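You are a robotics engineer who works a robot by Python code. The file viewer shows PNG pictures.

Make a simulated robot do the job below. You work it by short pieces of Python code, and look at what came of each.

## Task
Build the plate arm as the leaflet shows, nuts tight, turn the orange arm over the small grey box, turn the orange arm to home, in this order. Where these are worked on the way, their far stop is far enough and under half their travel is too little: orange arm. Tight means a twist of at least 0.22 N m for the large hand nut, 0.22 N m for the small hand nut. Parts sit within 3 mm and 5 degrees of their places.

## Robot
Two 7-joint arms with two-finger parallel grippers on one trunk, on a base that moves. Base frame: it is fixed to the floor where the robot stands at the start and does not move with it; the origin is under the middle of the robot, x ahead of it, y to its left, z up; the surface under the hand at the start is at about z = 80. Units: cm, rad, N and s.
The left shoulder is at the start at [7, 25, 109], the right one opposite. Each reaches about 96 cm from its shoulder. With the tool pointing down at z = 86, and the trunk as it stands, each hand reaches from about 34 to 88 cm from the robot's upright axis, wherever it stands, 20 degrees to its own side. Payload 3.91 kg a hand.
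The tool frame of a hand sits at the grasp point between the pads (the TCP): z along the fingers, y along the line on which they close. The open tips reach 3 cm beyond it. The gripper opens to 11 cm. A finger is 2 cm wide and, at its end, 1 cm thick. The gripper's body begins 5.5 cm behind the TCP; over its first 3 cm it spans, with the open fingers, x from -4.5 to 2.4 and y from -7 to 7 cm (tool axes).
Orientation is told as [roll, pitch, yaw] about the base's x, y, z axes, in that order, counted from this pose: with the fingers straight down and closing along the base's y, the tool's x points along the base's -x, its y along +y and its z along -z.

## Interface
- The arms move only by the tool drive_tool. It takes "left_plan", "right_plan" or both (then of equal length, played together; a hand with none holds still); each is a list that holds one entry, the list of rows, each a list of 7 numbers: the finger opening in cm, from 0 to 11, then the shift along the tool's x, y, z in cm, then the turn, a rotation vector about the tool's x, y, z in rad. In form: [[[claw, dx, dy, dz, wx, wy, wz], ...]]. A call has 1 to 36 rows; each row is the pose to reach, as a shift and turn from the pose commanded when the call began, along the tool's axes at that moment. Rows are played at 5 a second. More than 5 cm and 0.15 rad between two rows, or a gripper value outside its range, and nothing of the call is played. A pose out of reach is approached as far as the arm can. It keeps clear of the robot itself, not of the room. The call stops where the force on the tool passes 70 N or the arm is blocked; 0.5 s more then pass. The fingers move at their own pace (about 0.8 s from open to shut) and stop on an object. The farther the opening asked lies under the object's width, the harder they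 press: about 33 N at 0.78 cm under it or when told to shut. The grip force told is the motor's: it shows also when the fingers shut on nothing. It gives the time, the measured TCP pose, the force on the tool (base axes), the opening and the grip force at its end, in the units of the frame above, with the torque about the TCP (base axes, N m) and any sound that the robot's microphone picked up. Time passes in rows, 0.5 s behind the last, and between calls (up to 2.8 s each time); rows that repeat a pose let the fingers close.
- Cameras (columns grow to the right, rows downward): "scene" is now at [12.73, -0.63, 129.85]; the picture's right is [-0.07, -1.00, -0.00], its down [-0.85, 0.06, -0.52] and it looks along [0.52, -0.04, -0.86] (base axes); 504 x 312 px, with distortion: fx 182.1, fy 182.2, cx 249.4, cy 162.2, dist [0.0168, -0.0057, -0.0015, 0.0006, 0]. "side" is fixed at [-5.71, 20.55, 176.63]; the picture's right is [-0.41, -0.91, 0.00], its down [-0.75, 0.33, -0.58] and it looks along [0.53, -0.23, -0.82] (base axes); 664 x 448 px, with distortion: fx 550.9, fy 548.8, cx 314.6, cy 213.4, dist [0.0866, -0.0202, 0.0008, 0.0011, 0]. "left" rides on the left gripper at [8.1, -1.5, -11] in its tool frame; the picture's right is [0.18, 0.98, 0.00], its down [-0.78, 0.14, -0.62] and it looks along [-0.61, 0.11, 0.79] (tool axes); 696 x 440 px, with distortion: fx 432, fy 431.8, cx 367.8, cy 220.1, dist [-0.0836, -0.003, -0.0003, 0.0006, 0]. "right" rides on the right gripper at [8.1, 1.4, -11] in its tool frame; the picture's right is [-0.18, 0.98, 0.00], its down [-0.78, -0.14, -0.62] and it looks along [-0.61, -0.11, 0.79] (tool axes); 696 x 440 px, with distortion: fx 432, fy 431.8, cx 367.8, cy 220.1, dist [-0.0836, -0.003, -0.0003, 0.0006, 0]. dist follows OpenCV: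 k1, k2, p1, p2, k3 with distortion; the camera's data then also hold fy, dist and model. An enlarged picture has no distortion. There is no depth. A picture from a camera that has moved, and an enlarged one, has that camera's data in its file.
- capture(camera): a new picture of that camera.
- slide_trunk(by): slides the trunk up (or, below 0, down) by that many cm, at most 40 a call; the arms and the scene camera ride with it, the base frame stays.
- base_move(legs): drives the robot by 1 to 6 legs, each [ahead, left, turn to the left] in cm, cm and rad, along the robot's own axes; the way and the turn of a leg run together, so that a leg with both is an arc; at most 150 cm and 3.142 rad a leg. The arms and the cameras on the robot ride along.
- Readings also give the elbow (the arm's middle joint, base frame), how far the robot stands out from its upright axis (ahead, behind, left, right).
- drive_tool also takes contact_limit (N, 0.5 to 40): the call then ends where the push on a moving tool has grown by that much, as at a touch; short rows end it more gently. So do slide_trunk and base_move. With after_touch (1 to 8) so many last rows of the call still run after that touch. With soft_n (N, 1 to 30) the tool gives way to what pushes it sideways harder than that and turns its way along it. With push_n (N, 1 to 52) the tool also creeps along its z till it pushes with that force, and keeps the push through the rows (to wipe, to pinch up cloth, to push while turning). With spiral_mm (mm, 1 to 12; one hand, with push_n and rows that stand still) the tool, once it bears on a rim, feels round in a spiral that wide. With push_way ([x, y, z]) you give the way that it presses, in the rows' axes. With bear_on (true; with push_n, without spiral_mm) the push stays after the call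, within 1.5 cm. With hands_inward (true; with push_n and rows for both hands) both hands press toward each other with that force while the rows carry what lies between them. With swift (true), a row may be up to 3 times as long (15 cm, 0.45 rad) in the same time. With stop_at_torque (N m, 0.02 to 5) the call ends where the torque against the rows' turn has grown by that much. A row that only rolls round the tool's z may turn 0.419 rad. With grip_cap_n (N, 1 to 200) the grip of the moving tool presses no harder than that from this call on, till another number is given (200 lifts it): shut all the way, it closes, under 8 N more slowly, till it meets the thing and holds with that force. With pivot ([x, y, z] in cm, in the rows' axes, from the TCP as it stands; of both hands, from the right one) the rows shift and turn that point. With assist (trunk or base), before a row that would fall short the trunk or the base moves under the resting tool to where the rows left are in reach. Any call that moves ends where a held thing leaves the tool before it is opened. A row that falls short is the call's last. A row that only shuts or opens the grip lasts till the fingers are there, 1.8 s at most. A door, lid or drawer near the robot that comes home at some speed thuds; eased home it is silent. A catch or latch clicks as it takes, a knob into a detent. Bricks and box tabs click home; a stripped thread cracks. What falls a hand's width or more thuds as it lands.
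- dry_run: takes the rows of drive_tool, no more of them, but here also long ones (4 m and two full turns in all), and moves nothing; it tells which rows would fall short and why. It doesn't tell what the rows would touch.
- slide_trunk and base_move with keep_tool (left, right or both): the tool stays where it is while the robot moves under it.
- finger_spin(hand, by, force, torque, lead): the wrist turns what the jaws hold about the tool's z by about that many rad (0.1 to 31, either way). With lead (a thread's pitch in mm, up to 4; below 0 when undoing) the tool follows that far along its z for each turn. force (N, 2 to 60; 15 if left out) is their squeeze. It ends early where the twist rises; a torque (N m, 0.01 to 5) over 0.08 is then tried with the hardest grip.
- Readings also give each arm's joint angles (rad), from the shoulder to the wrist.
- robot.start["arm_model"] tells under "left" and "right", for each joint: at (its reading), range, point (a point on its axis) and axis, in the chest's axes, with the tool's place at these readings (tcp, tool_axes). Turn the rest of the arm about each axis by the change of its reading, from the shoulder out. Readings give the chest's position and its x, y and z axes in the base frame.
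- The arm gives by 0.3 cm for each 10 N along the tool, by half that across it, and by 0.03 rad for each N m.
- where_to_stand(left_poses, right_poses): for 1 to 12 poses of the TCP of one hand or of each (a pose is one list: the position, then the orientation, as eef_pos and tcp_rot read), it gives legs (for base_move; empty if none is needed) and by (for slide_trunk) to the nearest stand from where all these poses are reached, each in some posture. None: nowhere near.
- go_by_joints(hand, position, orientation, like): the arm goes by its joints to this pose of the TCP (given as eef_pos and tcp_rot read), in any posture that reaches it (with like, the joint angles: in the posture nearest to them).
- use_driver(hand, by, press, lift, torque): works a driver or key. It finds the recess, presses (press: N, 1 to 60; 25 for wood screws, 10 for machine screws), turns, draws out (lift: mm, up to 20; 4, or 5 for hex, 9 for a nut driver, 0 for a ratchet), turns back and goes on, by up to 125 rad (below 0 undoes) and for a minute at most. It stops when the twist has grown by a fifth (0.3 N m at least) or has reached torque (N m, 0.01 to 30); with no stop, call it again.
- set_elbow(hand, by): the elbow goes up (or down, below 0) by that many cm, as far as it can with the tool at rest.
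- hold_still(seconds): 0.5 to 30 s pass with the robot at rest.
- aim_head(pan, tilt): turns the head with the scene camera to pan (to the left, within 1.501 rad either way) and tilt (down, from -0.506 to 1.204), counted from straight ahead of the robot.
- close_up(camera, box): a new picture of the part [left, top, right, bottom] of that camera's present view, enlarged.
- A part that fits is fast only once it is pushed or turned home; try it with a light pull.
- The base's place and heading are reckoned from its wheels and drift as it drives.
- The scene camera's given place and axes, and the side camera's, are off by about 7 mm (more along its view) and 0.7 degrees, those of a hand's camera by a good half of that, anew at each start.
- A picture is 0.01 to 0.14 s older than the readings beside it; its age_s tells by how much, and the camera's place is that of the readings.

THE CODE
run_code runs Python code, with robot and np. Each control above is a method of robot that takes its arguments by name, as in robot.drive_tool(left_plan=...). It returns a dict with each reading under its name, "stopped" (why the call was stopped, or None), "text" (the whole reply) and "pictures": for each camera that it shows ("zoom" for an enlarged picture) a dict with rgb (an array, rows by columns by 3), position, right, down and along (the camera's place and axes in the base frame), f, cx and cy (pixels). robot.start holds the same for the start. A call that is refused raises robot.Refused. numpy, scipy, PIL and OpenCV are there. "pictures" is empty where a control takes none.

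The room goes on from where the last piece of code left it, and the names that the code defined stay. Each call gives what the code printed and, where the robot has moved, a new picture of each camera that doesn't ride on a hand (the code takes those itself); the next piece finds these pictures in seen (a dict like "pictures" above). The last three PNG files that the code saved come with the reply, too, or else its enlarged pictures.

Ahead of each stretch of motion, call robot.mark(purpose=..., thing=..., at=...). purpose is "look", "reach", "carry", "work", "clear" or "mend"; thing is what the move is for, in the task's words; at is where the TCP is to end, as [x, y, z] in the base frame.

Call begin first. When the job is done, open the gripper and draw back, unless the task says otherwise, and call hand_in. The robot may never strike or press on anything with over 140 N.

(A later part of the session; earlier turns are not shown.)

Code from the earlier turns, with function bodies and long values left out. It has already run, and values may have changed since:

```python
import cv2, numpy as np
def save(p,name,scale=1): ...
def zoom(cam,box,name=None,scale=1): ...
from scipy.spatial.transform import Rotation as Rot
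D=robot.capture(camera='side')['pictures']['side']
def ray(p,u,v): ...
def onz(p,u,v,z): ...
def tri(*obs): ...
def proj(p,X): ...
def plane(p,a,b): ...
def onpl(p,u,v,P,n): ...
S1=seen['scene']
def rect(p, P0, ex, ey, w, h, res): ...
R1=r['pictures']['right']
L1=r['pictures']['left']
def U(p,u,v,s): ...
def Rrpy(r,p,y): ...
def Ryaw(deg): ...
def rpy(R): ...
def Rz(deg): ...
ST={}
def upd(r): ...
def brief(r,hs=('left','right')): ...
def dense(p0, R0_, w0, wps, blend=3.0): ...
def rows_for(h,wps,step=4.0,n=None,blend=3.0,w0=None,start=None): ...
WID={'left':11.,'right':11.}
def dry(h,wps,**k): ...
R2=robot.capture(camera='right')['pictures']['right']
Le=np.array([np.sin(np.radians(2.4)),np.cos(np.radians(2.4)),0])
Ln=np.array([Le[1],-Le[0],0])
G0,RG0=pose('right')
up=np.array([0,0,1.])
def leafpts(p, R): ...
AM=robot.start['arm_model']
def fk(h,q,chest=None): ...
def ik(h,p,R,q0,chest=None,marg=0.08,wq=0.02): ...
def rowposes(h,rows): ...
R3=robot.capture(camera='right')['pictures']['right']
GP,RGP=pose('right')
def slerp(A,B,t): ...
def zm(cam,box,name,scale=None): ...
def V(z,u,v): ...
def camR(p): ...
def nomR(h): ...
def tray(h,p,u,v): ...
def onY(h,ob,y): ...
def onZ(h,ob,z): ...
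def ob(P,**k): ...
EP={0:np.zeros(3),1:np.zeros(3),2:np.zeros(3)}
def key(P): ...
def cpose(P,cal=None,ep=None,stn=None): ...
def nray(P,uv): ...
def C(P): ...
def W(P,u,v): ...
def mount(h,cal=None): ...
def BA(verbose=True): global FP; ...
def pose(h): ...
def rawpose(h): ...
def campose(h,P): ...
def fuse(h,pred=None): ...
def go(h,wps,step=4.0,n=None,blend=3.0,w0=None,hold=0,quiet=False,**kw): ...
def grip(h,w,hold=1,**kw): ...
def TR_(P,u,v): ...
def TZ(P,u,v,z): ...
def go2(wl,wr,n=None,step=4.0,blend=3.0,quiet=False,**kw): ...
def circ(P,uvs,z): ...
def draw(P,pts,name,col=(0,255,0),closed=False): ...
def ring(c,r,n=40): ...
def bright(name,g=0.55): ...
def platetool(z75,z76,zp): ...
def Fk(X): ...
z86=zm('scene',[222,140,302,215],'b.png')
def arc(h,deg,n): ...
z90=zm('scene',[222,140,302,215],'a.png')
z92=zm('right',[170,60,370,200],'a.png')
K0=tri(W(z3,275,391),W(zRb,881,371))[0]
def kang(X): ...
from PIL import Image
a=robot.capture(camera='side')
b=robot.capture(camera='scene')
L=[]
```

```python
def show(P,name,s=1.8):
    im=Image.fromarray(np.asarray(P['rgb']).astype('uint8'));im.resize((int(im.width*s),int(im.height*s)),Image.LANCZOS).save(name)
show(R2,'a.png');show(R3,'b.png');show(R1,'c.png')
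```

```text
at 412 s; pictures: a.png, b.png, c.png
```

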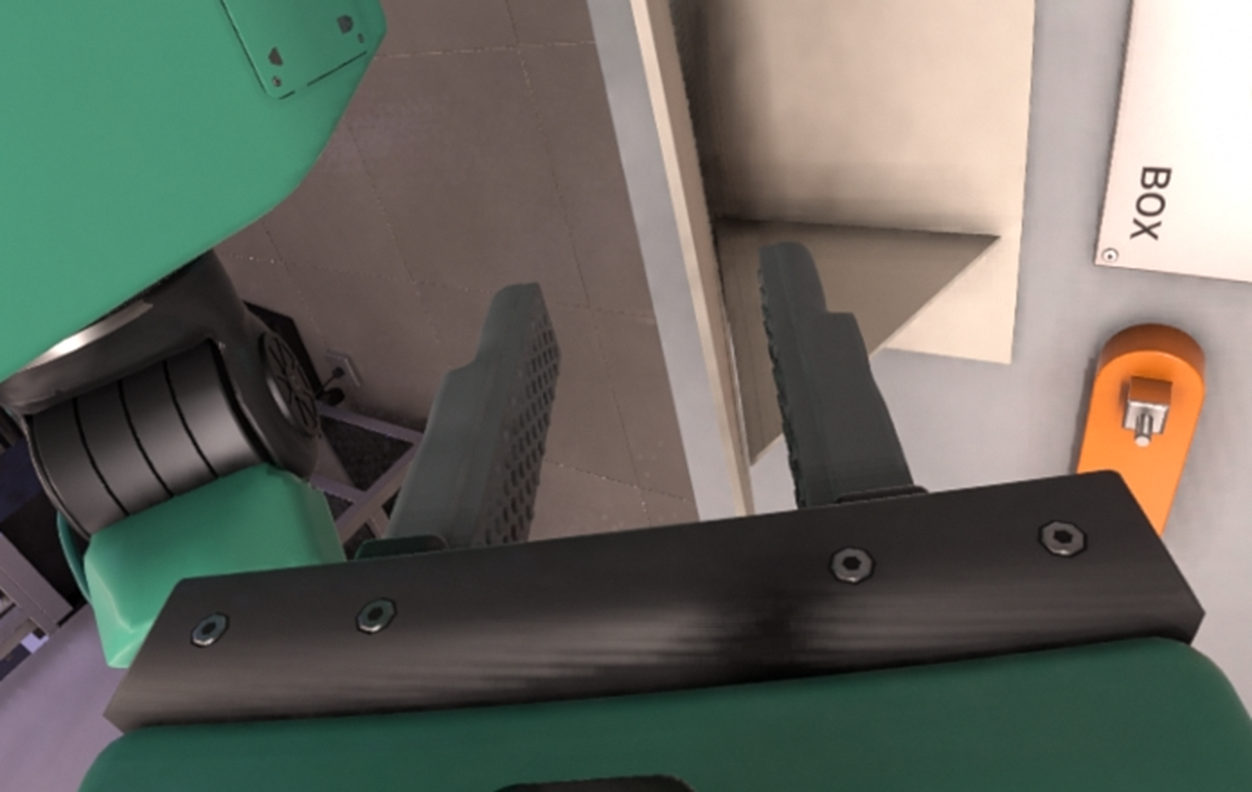

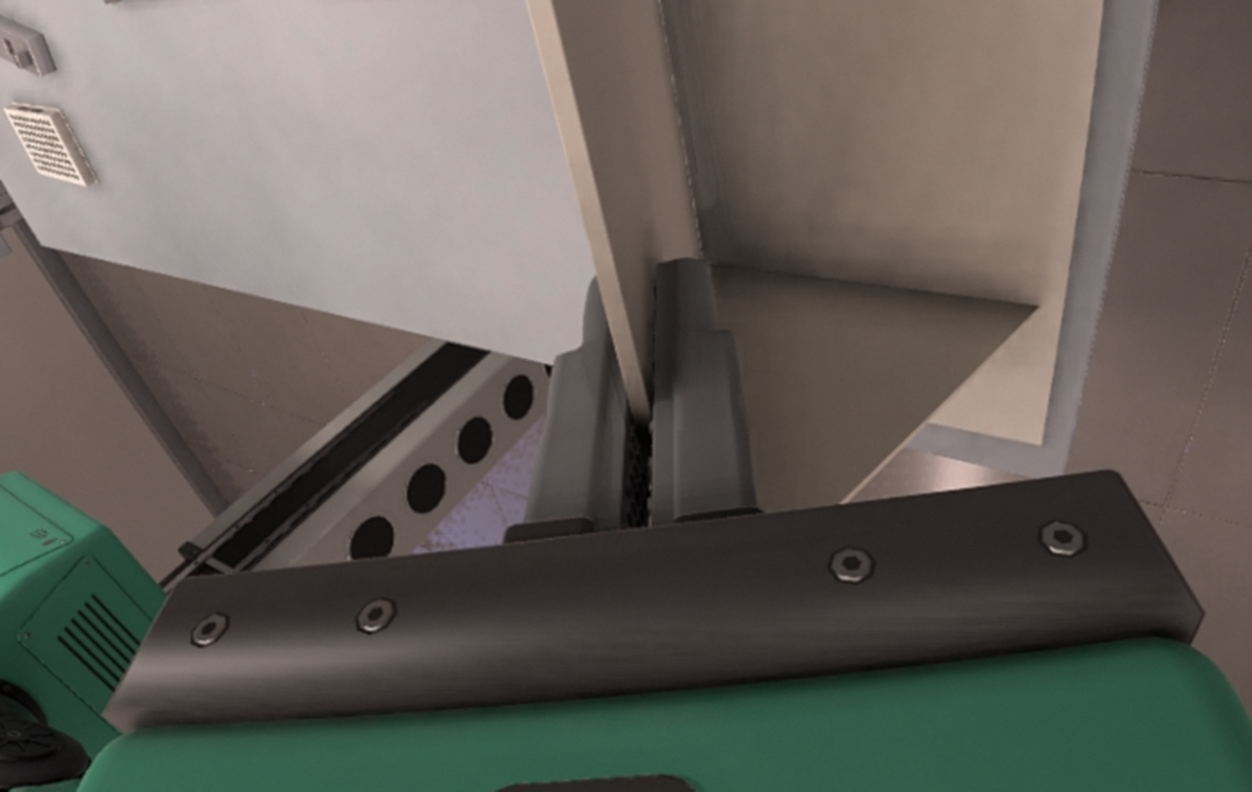

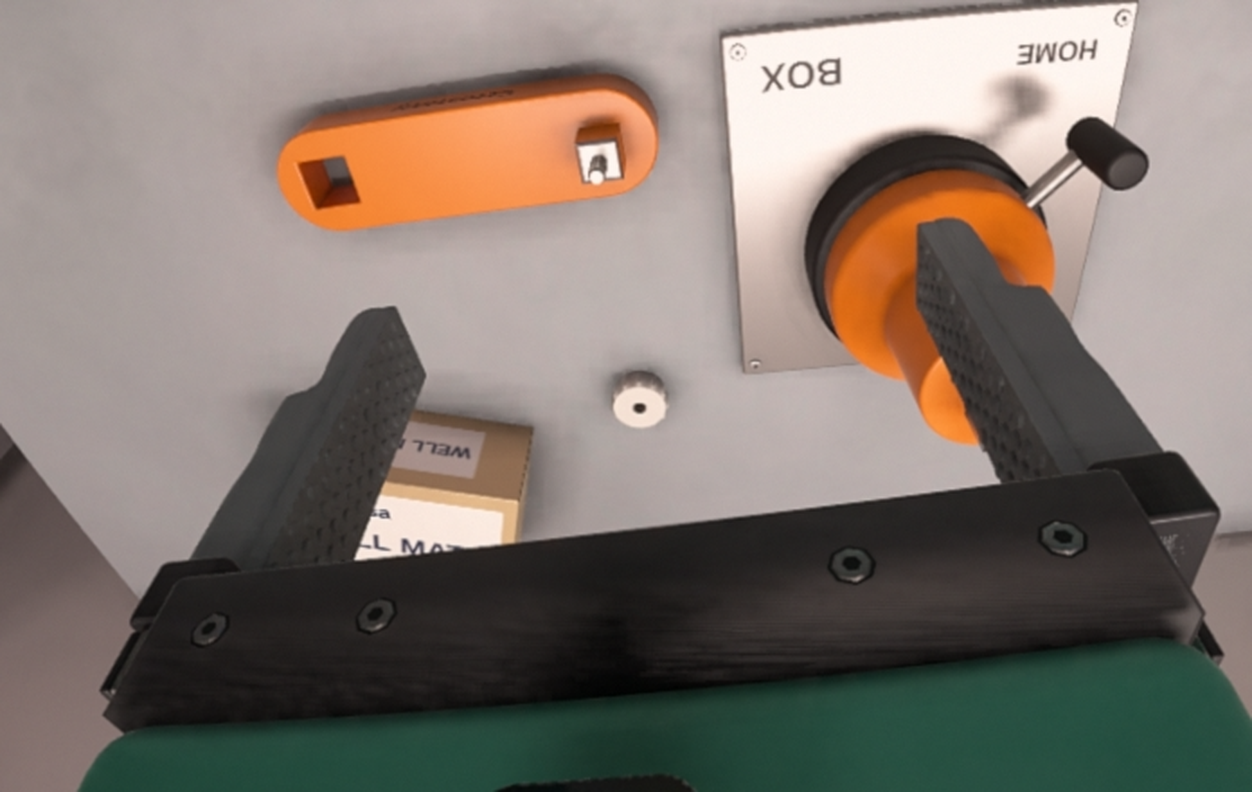

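```python
def loc(p): return np.array([(p-G0)@Ln,(p-G0)@Le,p[2]]).round(2)
gb=onz(*U(R2,998,237,1.8),80.3);print('gusset back foot',gb,loc(gb))
gf=onz(*U(R2,722,217,1.8),80.3);print('gusset front foot',gf,loc(gf))
gt=onpl(*U(R2,752,465,1.8),gb,Le);print('gusset top',gt,loc(gt))
for uv in[(1010,363),(1035,3),(885,349)]:
    c=onz(*U(R2,*uv,1.8),80.3);print('foot',c,loc(c))
# same in the parked picture, tool frame -> stand frame
R3['cam']='right'
def stand_ray(P,u,v,s):
    o,Rm=mount('right');_,uu,vv=U(P,u,v,s)
    Q=dict(P);oo,d=ray(P,uu,vv);Rc=np.array([P['right'],P['down'],P['along']]).T
    dt=Rm@(Rc.T@d)
    return G0+RG0@o,RG0@dt
for nm,uv in[('gb',(1037,306)),('gf',(712,264)),('corner',(1043,444)),('edge',(1103,3))]:
    o,d=stand_ray(R3,*uv,1.8);c=o+d*(80.3-o[2])/d[2];print(nm,loc(c))
o,d=stand_ray(R3,845,502,1.8);yb=loc(gb)[1];t=(yb-(o-G0)@Le)/(d@Le);print('on hypotenuse',loc(o+d*t))
show(S1,'a.png',2.5);show(D,'b.png',2);show(L1,'c.png')
```

```text
gusset back foot [ 30.726 -28.233  80.3  ] [  3.6 -13.1  80.3]
gusset front foot [ 13.957 -27.354  80.3  ] [-13.19 -12.93  80.3 ]
gusset top [ 25.02  -27.994 100.679] [ -2.11 -13.1  100.68]
foot [ 31.525 -36.591  80.3  ] [  4.75 -21.42  80.3 ]
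foot [ 32.397 -16.265  80.3  ] [ 4.77 -1.08 80.3 ]
foot [ 23.872 -36.496  80.3  ] [ -2.9  -21.65  80.3 ]
gb [  3.91 -12.96  80.3 ]
gf [-13.41 -12.88  80.3 ]
corner [  5.12 -21.37  80.3 ]
edge [ 5.07  0.48 80.3 ]
on hypotenuse [ -0.3  -13.1   95.02]
at 412 s; pictures: a.png, b.png, c.png
```

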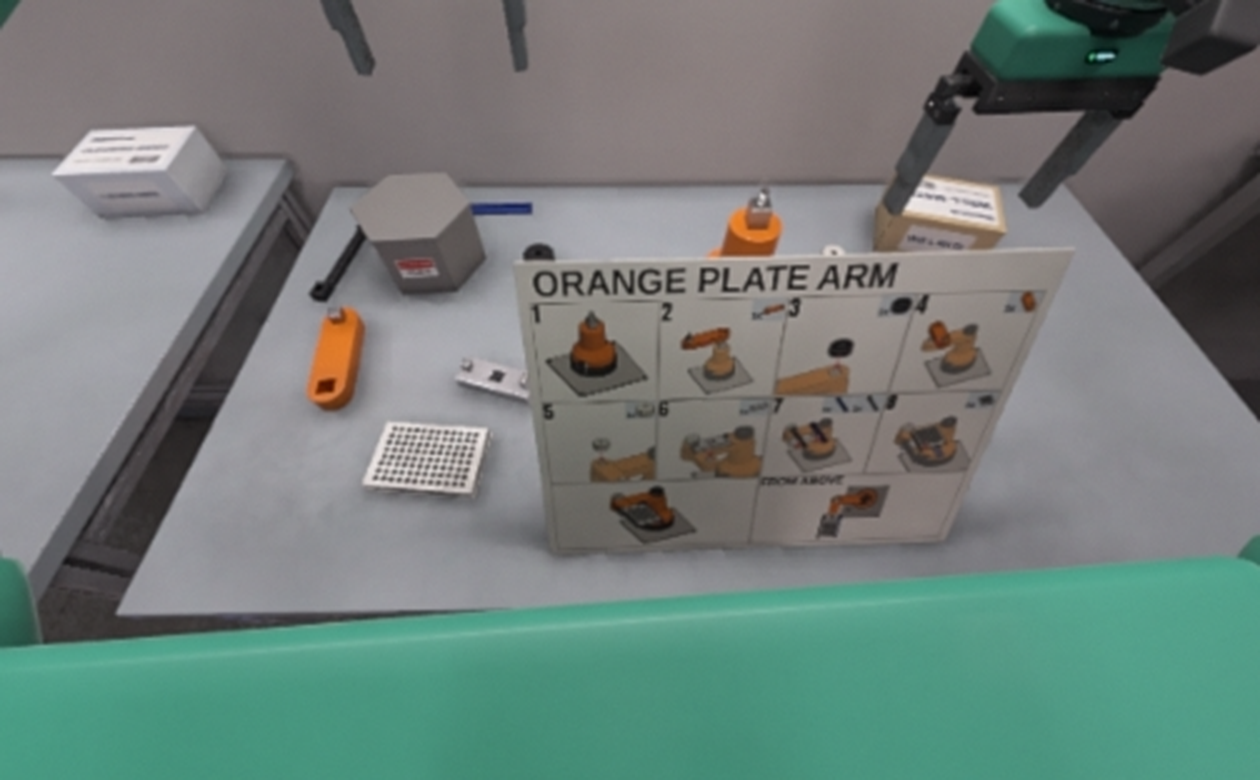

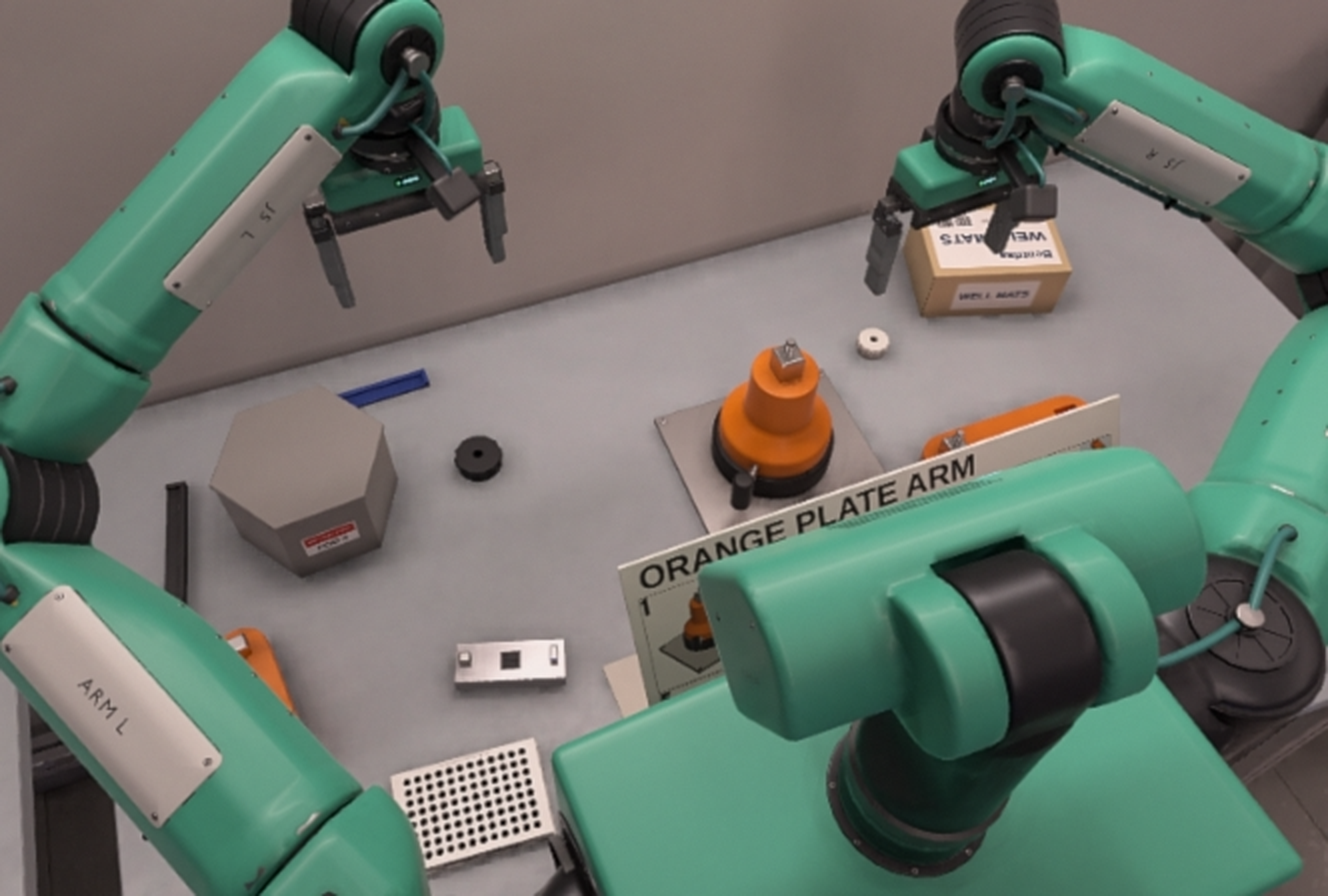

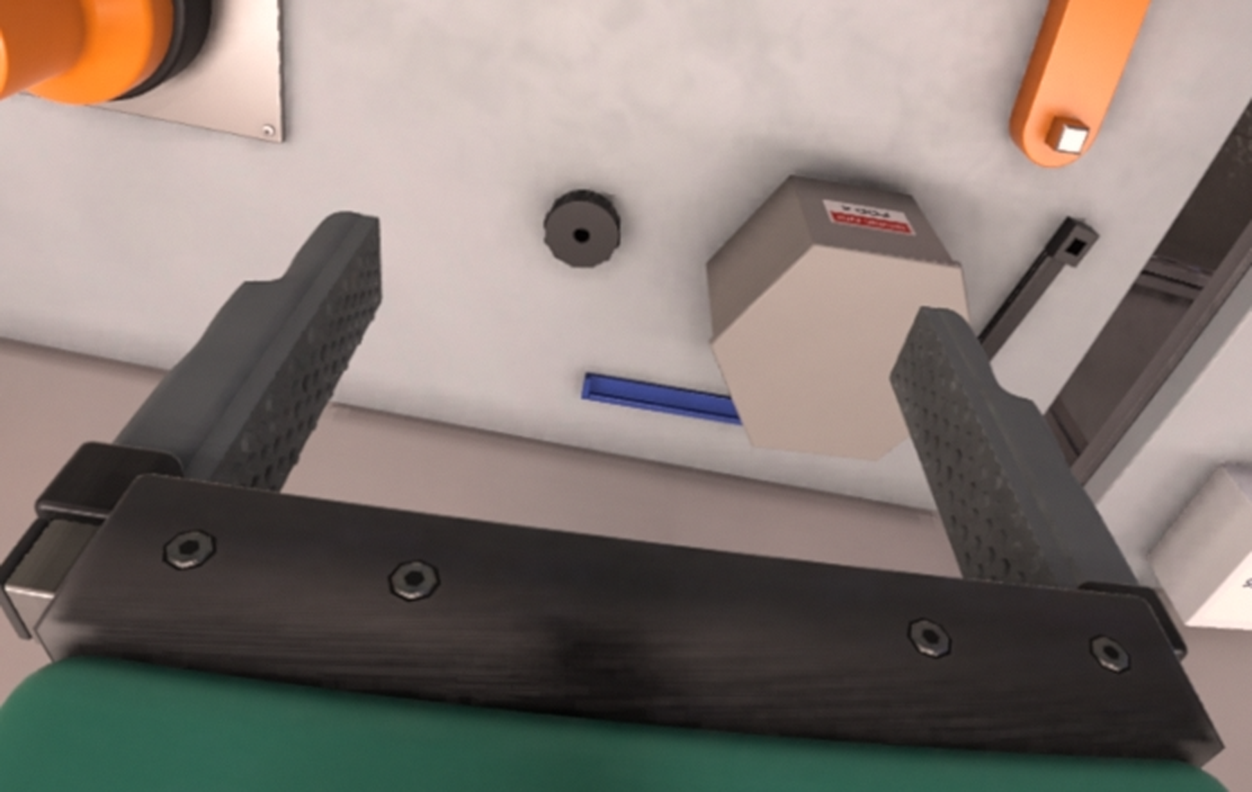

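```python
print(np.array(AM['right']['range']))
def rows_abs(h,poses,w=4):
    p0,R0_=pose(h);rows=[]
    for p,R in poses:
        d=R0_.T@(np.array(p)-p0);wv=Rot.from_matrix(R0_.T@R).as_rotvec()
        if rows:
            pw=np.array(rows[-1][4:]);nw=np.linalg.norm(wv)
            if nw>1e-6:
                alt=wv*(1-2*np.pi/nw)
                if np.linalg.norm(alt-pw)<np.linalg.norm(wv-pw): wv=alt
        rows.append([w]+list(map(float,d))+list(map(float,wv)))
    return rows
pr,Rr=pose('right')
pre=GP-7*RGP[:,2]
RF=Rz(4)@RG0;GF=np.array([23.7,-15.2,104.9])
def way(dx):
    s=np.array([dx,0,0])
    P=[(pr+[0,0,12],Rr),(np.array([42,-48,115])+s,slerp(Rr,RGP,.5)),(pre+s,RGP),(GP+s,RGP),(GP+[0,0,3]+s,RGP),
       (np.array([28,-66,108])+s,Rz(-55)@RG0),(np.array([24,-52,108])+s,Rz(-15)@RG0),(np.array([22,-38,107.5])+s,RF),(np.array([22,-25,107])+s,RF),(GF+[-1,0,1.5]+s,RF),(GF+s,RF)]
    return P
for dx in(0,4,8,12):
    r=robot.dry_run(right_plan=[rows_abs('right',way(dx))]);print(dx,r['text'],'\n')
```

```text
[[-1.152  2.967]
 [-0.401  2.566]
 [-2.566  2.566]
 [ 0.035  2.513]
 [-2.862  2.862]
 [-2.007  2.007]
 [-3.002  3.002]]
0 every row is in reach 

4 every row is in reach 

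8 every row is in reach 

12 every row is in reach
at 412 s; pictures: scene, side
```

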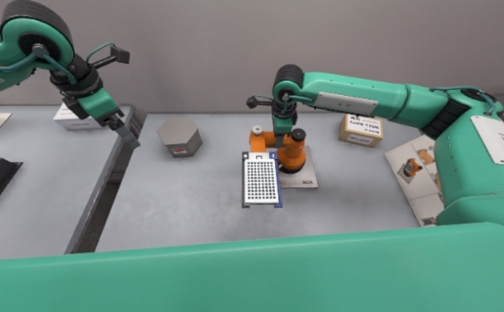

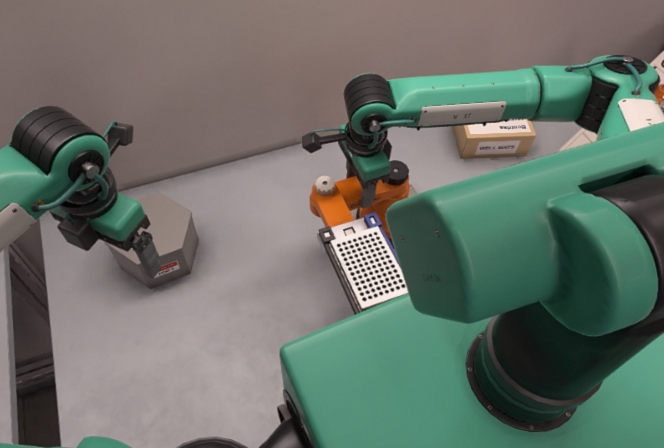

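```python
q=np.array(ST['right_joint angles'])
for p,R in way(0):
    q,e=ik('right',p,R,q);_,_,pts=fk('right',q)
    print(np.round(p,1),'err %.2f'%e,q.round(2),'elbow',pts[3].round(0),'wrist',pts[5].round(0),'sh',pts[1].round(0))
print(np.array(AM['right']['point']).round(1))
```

```text
[ 48.7 -12.9 110.1] err 0.00 [ 1.48  0.64 -1.35  1.94 -1.58  1.75 -0.24] elbow [ 37. -47. 122.] wrist [ 49. -13. 129.] sh [  4. -25. 125.]
[ 42 -48 115] err 0.00 [ 1.5   1.47 -1.28  1.84 -1.23  1.77 -0.31] elbow [ 10. -64. 125.] wrist [ 44. -53. 133.] sh [  4. -25. 125.]
[ 28.  -78.6 111. ] err 0.00 [ 1.44  1.74 -1.41  1.11 -1.11  1.88 -0.5 ] elbow [ -1. -65. 126.] wrist [ 28. -88. 127.] sh [  4. -25. 125.]
[ 28.2 -75.1 104.9] err 0.00 [ 1.41  1.79 -1.56  1.26 -1.03  1.68 -0.49] elbow [ -3. -64. 126.] wrist [ 28. -85. 121.] sh [  4. -25. 125.]
[ 28.2 -75.1 107.9] err 0.00 [ 1.42  1.79 -1.49  1.27 -1.05  1.75 -0.45] elbow [ -3. -64. 126.] wrist [ 28. -85. 124.] sh [  4. -25. 125.]
[ 28 -66 108] err 0.00 [ 1.42  1.78 -1.47  1.57 -1.15  1.88 -0.72] elbow [ -3. -64. 126.] wrist [ 33. -74. 124.] sh [  4. -25. 125.]
[ 24 -52 108] err 0.00 [ 1.36  1.78 -1.41  2.09 -1.24  1.93 -0.9 ] elbow [ -3. -64. 127.] wrist [ 33. -55. 124.] sh [  4. -25. 125.]
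[ 22.  -38.  107.5] err 0.00 [ 1.37  1.56 -1.4   2.43 -1.19  1.88 -0.67] elbow [  6. -65. 125.] wrist [ 31. -38. 124.] sh [  4. -25. 125.]
[ 22 -25 107] err 2.27 [ 2.11  1.01 -2.26  2.43 -1.    1.41 -0.42] elbow [ 23. -58. 136.] wrist [ 34. -25. 123.] sh [  4. -25. 125.]
[ 22.7 -15.2 106.4] err 0.20 [ 2.1   0.64 -2.21  2.43 -0.91  1.11 -0.24] elbow [ 33. -47. 141.] wrist [ 32. -15. 123.] sh [  4. -25. 125.]
[ 23.7 -15.2 104.9] err 0.00 [ 2.07  0.63 -2.23  2.41 -0.95  1.1  -0.25] elbow [ 33. -47. 140.] wrist [ 33. -15. 121.] sh [  4. -25. 125.]
[[  6.6 -17.3   0.1]
 [  6.6 -24.9   0.1]
 [ 12.2 -35.5   0.4]
 [ 26.8 -59.4   2.1]
 [ 33.7 -51.4   7.7]
 [ 45.3 -31.8  18.5]
 [ 45.3 -31.8  13. ]]
at 412 s; pictures: none, as the robot has not moved
```

```python
zA=zm('scene',[225,115,325,215],'a.png')
pr,Rr=pose('right')
robot.mark(purpose='clear',thing='orange arm',at=[float(pr[0]),float(pr[1]),111.0])
rows=[[7.4,0,0,0,0,0,0]]+rows_for('right',[(pr+[0,0,13],Rr,7.4)],step=3.0,w0=7.4)
pred=rowposes('right',rows)[-1]
r=upd(robot.drive_tool(right_plan=[rows]));WID['right']=7.4;fuse('right',pred if r['stopped'] is None else None);brief(r,('right',))
if r['stopped'] is None:
    robot.mark(purpose='reach',thing='leaflet',at=[float(pr[0]-7.5),float(pr[1]),111.0])
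    r=upd(robot.base_move(legs=[[-7.5,0,0]]));brief(r);print(r['robot x, y, heading'])
    fuse('right');fuse('left');print(pose('right')[0],pose('left')[0])
zB=zm('scene',[215,100,325,200],'b.png')
```

```text
t 414.3 stopped: None
right pos [48.82, -12.9, 110.94] rpy deg [  0.3  -0.2 -92.7] F [-0.3, 0.5, -0.2] T [0.02, 0.01, 0.0] w 7.35 gf 0.1 elbow [36.64, -47.51, 122.81] q [1.489, 0.639, -1.326, 1.946, -1.567, 1.777, -0.225]
  > right joints allow a turn about the tool's z of: [3.142, -2.618]
t 415.9 stopped: None
left pos [34.45, 28.13, 112.94] rpy deg [  0.4   0.1 130.1] F [-0.5, 0.0, -0.4] T [0.02, 0.0, -0.02] w 9.59 gf 0.1 elbow [15.85, 59.98, 126.7] q [1.655, 1.108, -1.45, 2.194, -1.422, 1.703, 0.229]
right pos [41.52, -13.0, 111.01] rpy deg [  0.2  -0.2 -92.7] F [-0.8, -1.4, 0.7] T [0.03, -0.01, -0.02] w 7.35 gf 0.1 elbow [29.24, -47.56, 122.88] q [1.489, 0.639, -1.328, 1.944, -1.569, 1.777, -0.227]
[-11.42, 0.01, -0.001]
[ 41.469 -12.99  110.996] [ 34.536  28.144 112.896]
at 416 s; pictures: scene, side, a.png, b.png
```

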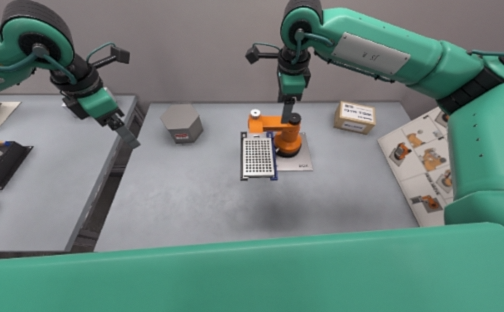

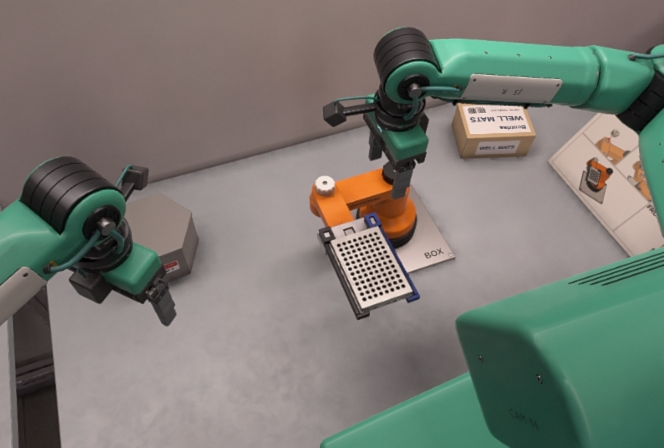

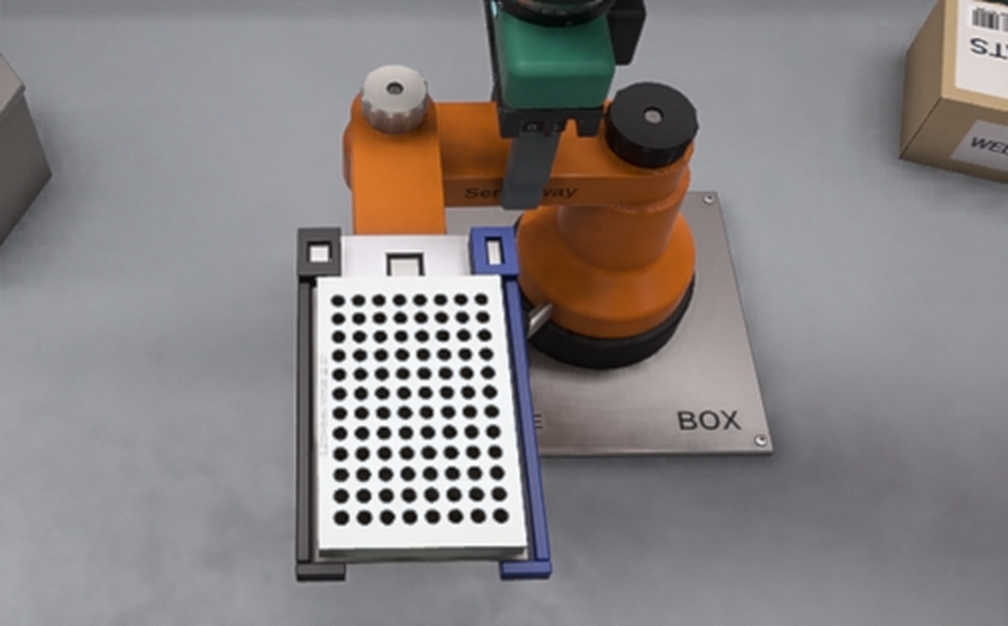

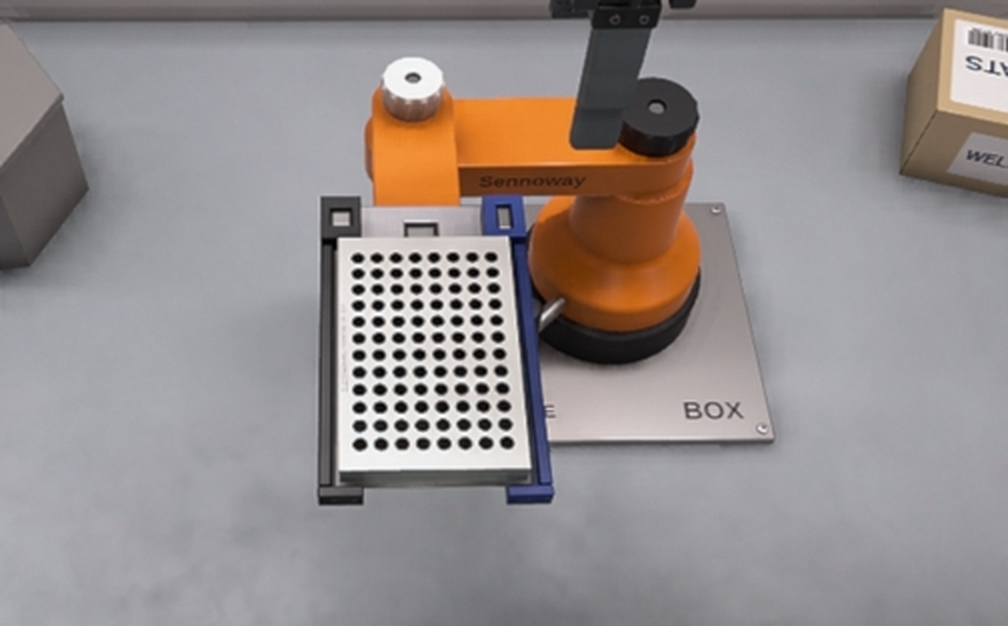

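```python
zC=zm('side',[335,225,470,330],'a.png')
Rn=robot.capture(camera='right')['pictures']['right'];Rn['cam']='right';Rn['s']=1.8;show(Rn,'b.png')
```

```text
at 416 s; pictures: a.png, b.png
```

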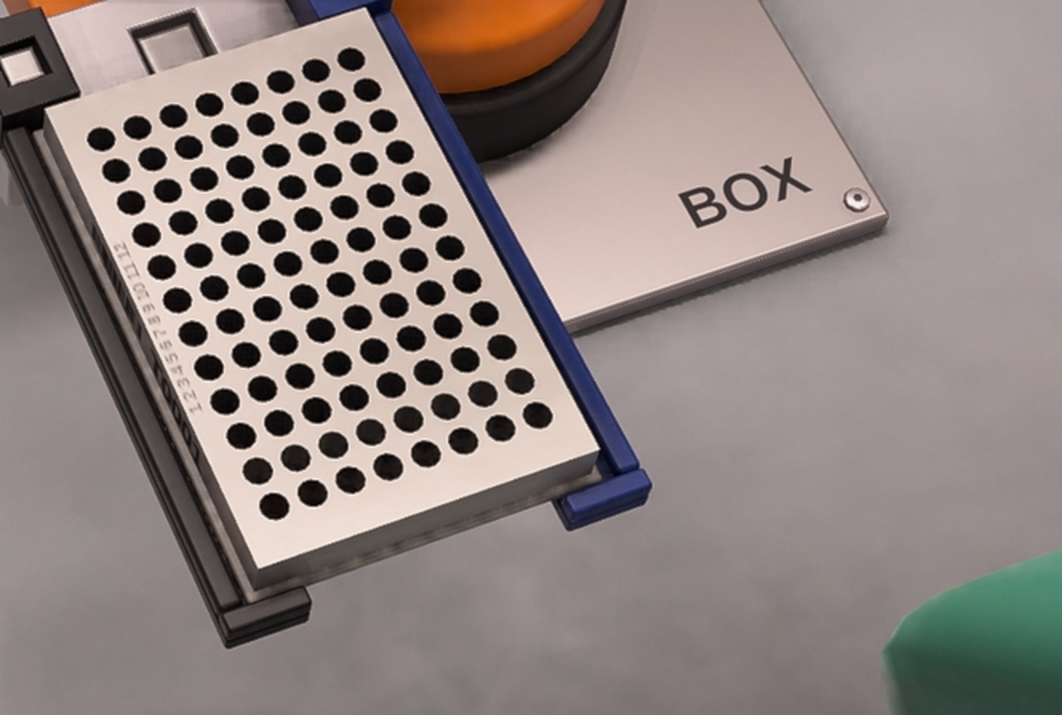

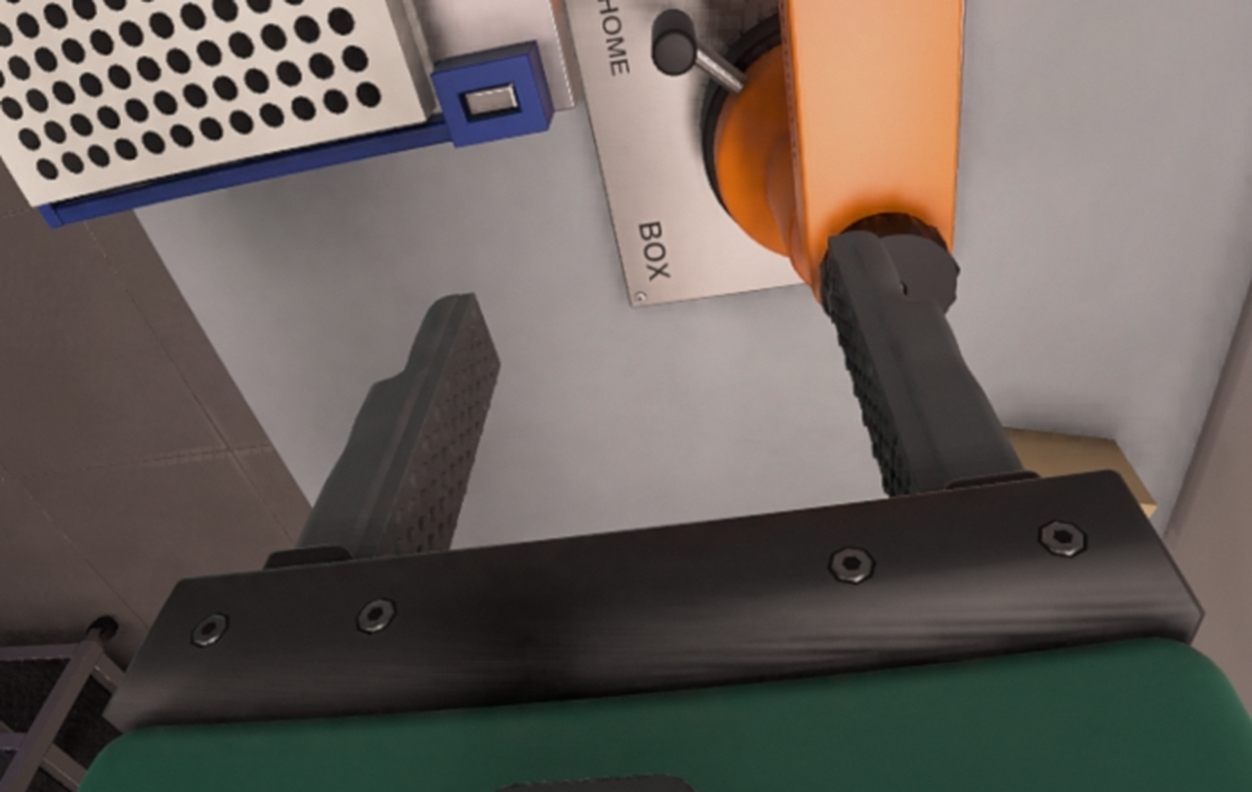

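```python
print(EP)
print('screw now (right)',onz(*W(Rn,641,297),80.7),' scene',onz(*W(zB,762,428),80.7),' sceneA',onz(*W(zA,761,440),80.7),'side',onz(*W(zC,857,199),80.7))
R2['s']=1.8;R1['s']=1.8
print('screw then raw R2',onz(*U(R2,1109,255,1.8),80.7),'cal',onz(*W(R2,1109,255),80.7),' R1',onz(*W(R1,738,52),80.7), 'now raw',onz(*U(Rn,641,297,1.8),80.7))
print('screw tri',tri(W(Rn,641,297),W(zB,762,428),W(zC,857,199)))
print('blue tip top outer',tri(W(Rn,51,225),W(zB,554,495),W(zC,652,482)))
print('plate corner R',tri(W(zB,531,468),W(zC,599,451)),'with right',tri(W(zB,531,468),W(zC,599,451),W(Rn,31,207)))
print('plate corner L',tri(W(zB,339,471),W(zC,257,568)))
print('black tip',tri(W(zB,318,495),W(zC,227,631)))
```

```text
{0: array([-0.038, -0.063,  0.001]), 1: array([-0.114, -0.046,  0.   ]), 2: array([0., 0., 0.])}
screw now (right) [ 36.595 -28.647  80.7  ]  scene [ 36.944 -28.651  80.7  ]  sceneA [ 36.839 -28.677  80.7  ] side [ 36.81  -28.721  80.7  ]
screw then raw R2 [ 36.32  -28.806  80.7  ] cal [ 36.601 -28.661  80.7  ]  R1 [ 36.743 -28.543  80.7  ] now raw [ 36.466 -28.708  80.7  ]
screw tri (array([ 36.662, -28.453,  81.135]), array([0.049, 0.047, 0.061]))
blue tip top outer (array([ 23.172,  -9.786, 101.858]), array([0.047, 0.035, 0.043]))
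plate corner R (array([ 23.937,  -8.757, 102.924]), array([0.088, 0.088])) with right (array([ 23.96 ,  -8.789, 102.874]), array([0.082, 0.096, 0.033]))
plate corner L (array([ 24.451,  -0.688, 102.83 ]), array([0.049, 0.049]))
black tip (array([ 23.821,   0.273, 101.861]), array([0.088, 0.088]))
at 416 s; pictures: none, as the robot has not moved
```

```python
GPn=GP+[0.14,0.08,0];pre=GPn-6.5*RGP[:,2]
pr,Rr=pose('right')
path=[(np.array([38,-45,116]),slerp(Rr,RGP,.5),5.5),(np.array([28.6,-76.5,116]),RGP,4),(pre,RGP,4)]
d=dry('right',path,step=4.2)
if 'every row' in d['text']:
    robot.mark(purpose='reach',thing='leaflet',at=[float(x) for x in GPn])
    r=go('right',path,step=4.2)
    Rn2=robot.capture(camera='right')['pictures']['right'];Rn2['cam']='right';Rn2['s']=1.8;Rn2['tool']=pose('right');show(Rn2,'a.png')
```

```text
19 rows: every row is in reach
t 420.8 stopped: None
right pos [28.14, -78.18, 110.55] rpy deg [-29.8   0.3 177.7] F [-0.3, 0.6, 0.1] T [0.01, -0.03, -0.01] w 4.07 gf 0.1 elbow [-2.08, -65.07, 125.02] q [1.264, 1.573, -1.19, 0.976, -1.147, 1.887, -0.471]
  > right joints allow a turn about the tool's z of: [3.316, -2.443]
  target [ 28.144 -78.243 110.541] cam [ 28.062 -78.247 110.717] est [ 28.123 -78.228 110.587]
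at 421 s; pictures: scene, side, a.png
```

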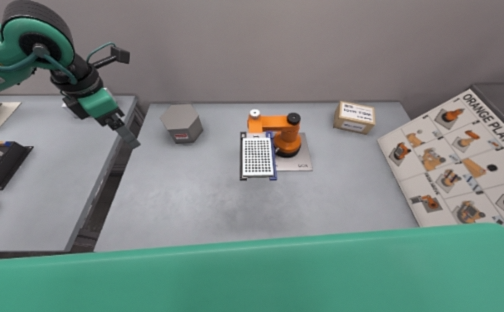

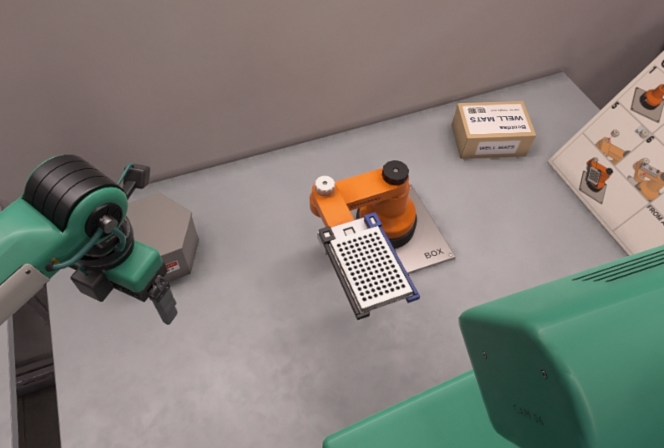

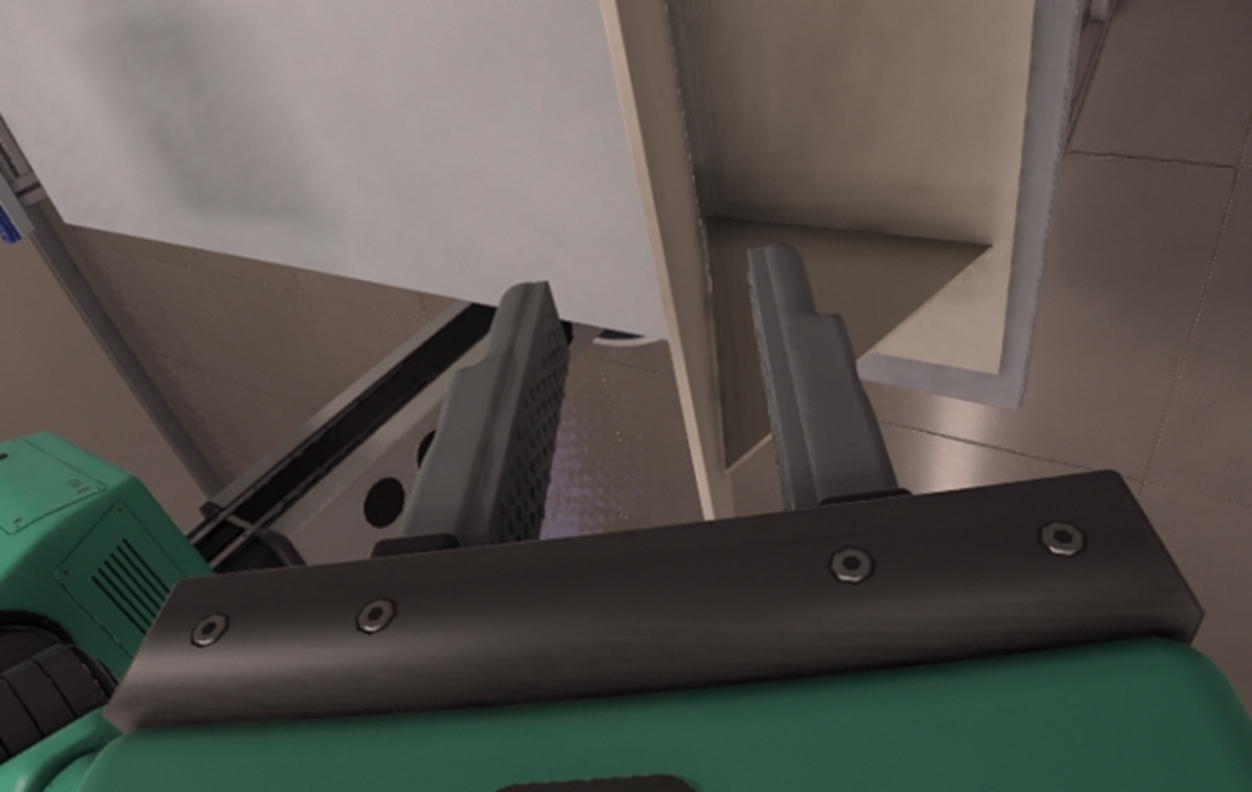

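```python
for uv in[(607,0),(660,262),(707,500)]:
    print(TZ(Rn2,*uv,5.3).round(2))
# compare with the held picture
R3['s']=1.8
for uv in[(540,0),(600,250),(640,410)]:
    print('held',TZ(R3,*uv,-1.2).round(2))
pr,Rr=pose('right')
o,Rm=mount('right')
for nm,uv in[('gb',(992,245)),('corner',(1000,374)),('edge',(1035,3))]:
    oo,d=TR_(Rn2,*uv);oo=pr+Rr@oo;d=Rr@d;c=oo+d*(80.3-oo[2])/d[2]
    print(nm,c.round(2),loc(G0+RG0@RGP.T@(c-GPn)))
```

```text
[5.6  0.03 5.3 ]
[-0.39  0.03  5.3 ]
[-8.7  -0.01  5.3 ]
held [ 6.87 -0.12 -1.2 ]
held [ 3.4  -0.15 -1.2 ]
held [ 0.32 -0.15 -1.2 ]
gb [ 14.97 -78.39  80.3 ] [  3.98 -13.13  80.27]
corner [  6.44 -79.12  80.3 ] [  5.07 -21.62  80.26]
edge [ 27.21 -80.06  80.3 ] [ 5.15 -0.83 80.3 ]
at 421 s; pictures: none, as the robot has not moved
```

```python
robot.mark(purpose='reach',thing='leaflet',at=[float(x) for x in GPn])
rows=rows_for('right',[(GPn,RGP,3.0)],step=2.0)
last=rows[-1];rows+= [[0.0]+last[1:]]*2
pred=rowposes('right',rows)[-1]
r=upd(robot.drive_tool(right_plan=[rows]));WID['right']=0.0;fuse('right',pred if r['stopped'] is None else None);brief(r,('right',))
Rn3=robot.capture(camera='right')['pictures']['right'];Rn3['cam']='right';Rn3['s']=1.8;Rn3['tool']=pose('right');show(Rn3,'a.png')
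# stand as a cloud of points in the tool frame
pts=[]
for a in np.linspace(-21.5,21.5,44):
    for z_ in np.linspace(80,106,53): pts.append(G0+Le*a+Ln*((z_-104.9)*0.577+0.17)+up*(z_-G0[2]))
    for b in np.linspace(-14.8,5.1,21): pts.append(G0+Le*a+Ln*b+up*(80.0-G0[2]))
for a in(-13.1,13.1):
    for z_ in np.linspace(80.3,100.7,42): pts.append(G0+Le*a+Ln*(3.95-(z_-80.3)*0.295)+up*(z_-G0[2]))
STAND=(RG0.T@(np.array(pts)-G0).T).T
from scipy.spatial import cKDTree
ob=[]
for s_ in np.linspace(0,1,22):
    t0=np.array([23.15,-9.85,0])*(1-s_)+np.array([23.8,0.35,0])*s_
    for dx in np.linspace(0,17,35):
        for z_ in(100.8,101.4,101.9): ob.append(t0+[dx,-0.064*dx,z_])
        if dx>0.6 and .08<s_<.92: ob.append(t0+[dx,-0.064*dx,102.9])
FORK=np.array(ob);ob=[]
for x_ in np.linspace(35.5,57,22):
    for y_ in np.linspace(-31,-9,23): ob.append([x_,y_,81.1])
for t_ in np.linspace(0,6.28,40):
    for z_ in np.linspace(80,99,20): ob.append([48.4+7*np.cos(t_),-20+7*np.sin(t_),z_])
for x_ in np.linspace(52,68,17):
    for y_ in np.linspace(-63,-44,20):
        for z_ in(81,84,87): ob.append([x_,y_,z_])
TF,TO=cKDTree(FORK),cKDTree(np.array(ob))
def clear(p,R):
    Q=STAND@R.T+p;return TF.query(Q)[0].min(),TO.query(Q)[0].min(),Q[:,2].min(),Q[:,0].min()
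G0n=G0+[0.14,0.08,0]
RF=Rz(1)@RG0;GF=G0n+[-4.0,0,0]
print('final',clear(GF,RF))
path=[(GPn+[0,0,3.5],RGP,0),(np.array([28,-67,108.4]),Rz(-55)@RG0,0),(np.array([23.5,-53,108.4]),Rz(-14)@RG0,0),(np.array([21.3,-40,108]),RF,0),(np.array([21.5,-22,107.6]),RF,0),(GF+[-1.2,0,1.8],RF,0)]
rows=rows_for('right',path,step=2.9);print(len(rows))
for p,R in rowposes('right',rows): print(p.round(1),np.round(clear(p,R),1))
d=dry('right',path,step=2.9)
```

```text
t 423.1 stopped: None
right pos [28.31, -74.97, 104.88] rpy deg [-29.9   0.2 177.3] F [0.4, 0.1, 0.0] T [-0.05, -0.05, 0.05] w 0.28 gf 33.1 elbow [-3.8, -65.05, 125.64] q [1.15, 1.623, -1.285, 1.129, -1.023, 1.686, -0.447]
  > left_mean force: [-0.19, 0.02, 0.08]
  > right_mean force: [0.03, -0.05, -0.09]
  > right joints allow a turn about the tool's z of: [3.316, -2.443]
final (np.float64(0.7363261343322149), np.float64(6.532689835453692), np.float64(80.0), np.float64(8.49912612095645))
32
[ 28.3 -75.  105.5] [53.6  1.7 80.5  6.5]
[ 28.3 -74.9 106.9] [52.9  1.9 82.   6.6]
[ 28.3 -74.3 108.2] [51.4  2.4 83.3  6.6]
[ 28.2 -73.2 108.4] [49.2  3.2 83.5  5.4]
[ 28.2 -72.1 108.4] [46.4  3.6 83.5  4.3]
[ 28.1 -70.9 108.4] [43.7  3.7 83.5  3.4]
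[ 28.1 -69.7 108.4] [41.2  3.3 83.5  2.7]
[ 28.1 -68.5 108.4] [38.9  2.5 83.5  2.2]
[ 27.9 -67.3 108.4] [36.9  3.1 83.5  1.9]
[ 27.6 -65.8 108.4] [35.   4.1 83.5  1.5]
[ 27.  -64.  108.4] [33.   5.5 83.5  1.1]
[ 26.5 -62.3 108.4] [30.9  7.  83.5  0.9]
[ 25.9 -60.5 108.4] [28.8  8.  83.5  1. ]
[ 25.4 -58.8 108.4] [26.9  7.7 83.5  1.2]
[ 24.8 -57.  108.4] [25.   6.9 83.5  1.6]
[ 24.2 -55.3 108.4] [23.2  5.8 83.5  2.2]
[ 23.7 -53.4 108.4] [21.3  4.2 83.5  2.9]
[ 23.2 -51.  108.3] [19.1  3.2 83.4  3.5]
[ 22.7 -48.2 108.3] [16.5  4.4 83.4  4.1]
[ 22.2 -45.4 108.2] [13.9  5.8 83.3  4.7]
[ 21.7 -42.6 108.1] [11.5  7.3 83.2  5.3]
[ 21.4 -39.8 108. ] [ 9.1  8.4 83.1  5.8]
[ 21.3 -36.9 107.9] [ 6.8  8.8 83.   6. ]
[ 21.4 -34.1 107.9] [ 4.7  8.7 83.   6. ]
[ 21.4 -31.2 107.8] [ 3.9  8.7 82.9  6.1]
[ 21.4 -28.4 107.7] [ 3.9  8.7 82.8  6.1]
[ 21.5 -25.5 107.7] [ 3.6  8.7 82.8  6.1]
[ 21.6 -22.6 107.6] [ 2.5  8.7 82.7  6.2]
[ 21.9 -19.8 107.3] [ 2.5  8.4 82.4  6.5]
[ 22.3 -17.2 107. ] [ 2.3  8.  82.1  6.9]
[ 22.5 -15.4 106.8] [ 2.2  7.7 81.9  7.2]
[ 22.6 -14.9 106.7] [ 2.2  7.7 81.8  7.3]
32 rows: every row is in reach
at 423 s; pictures: scene, side, a.png
```

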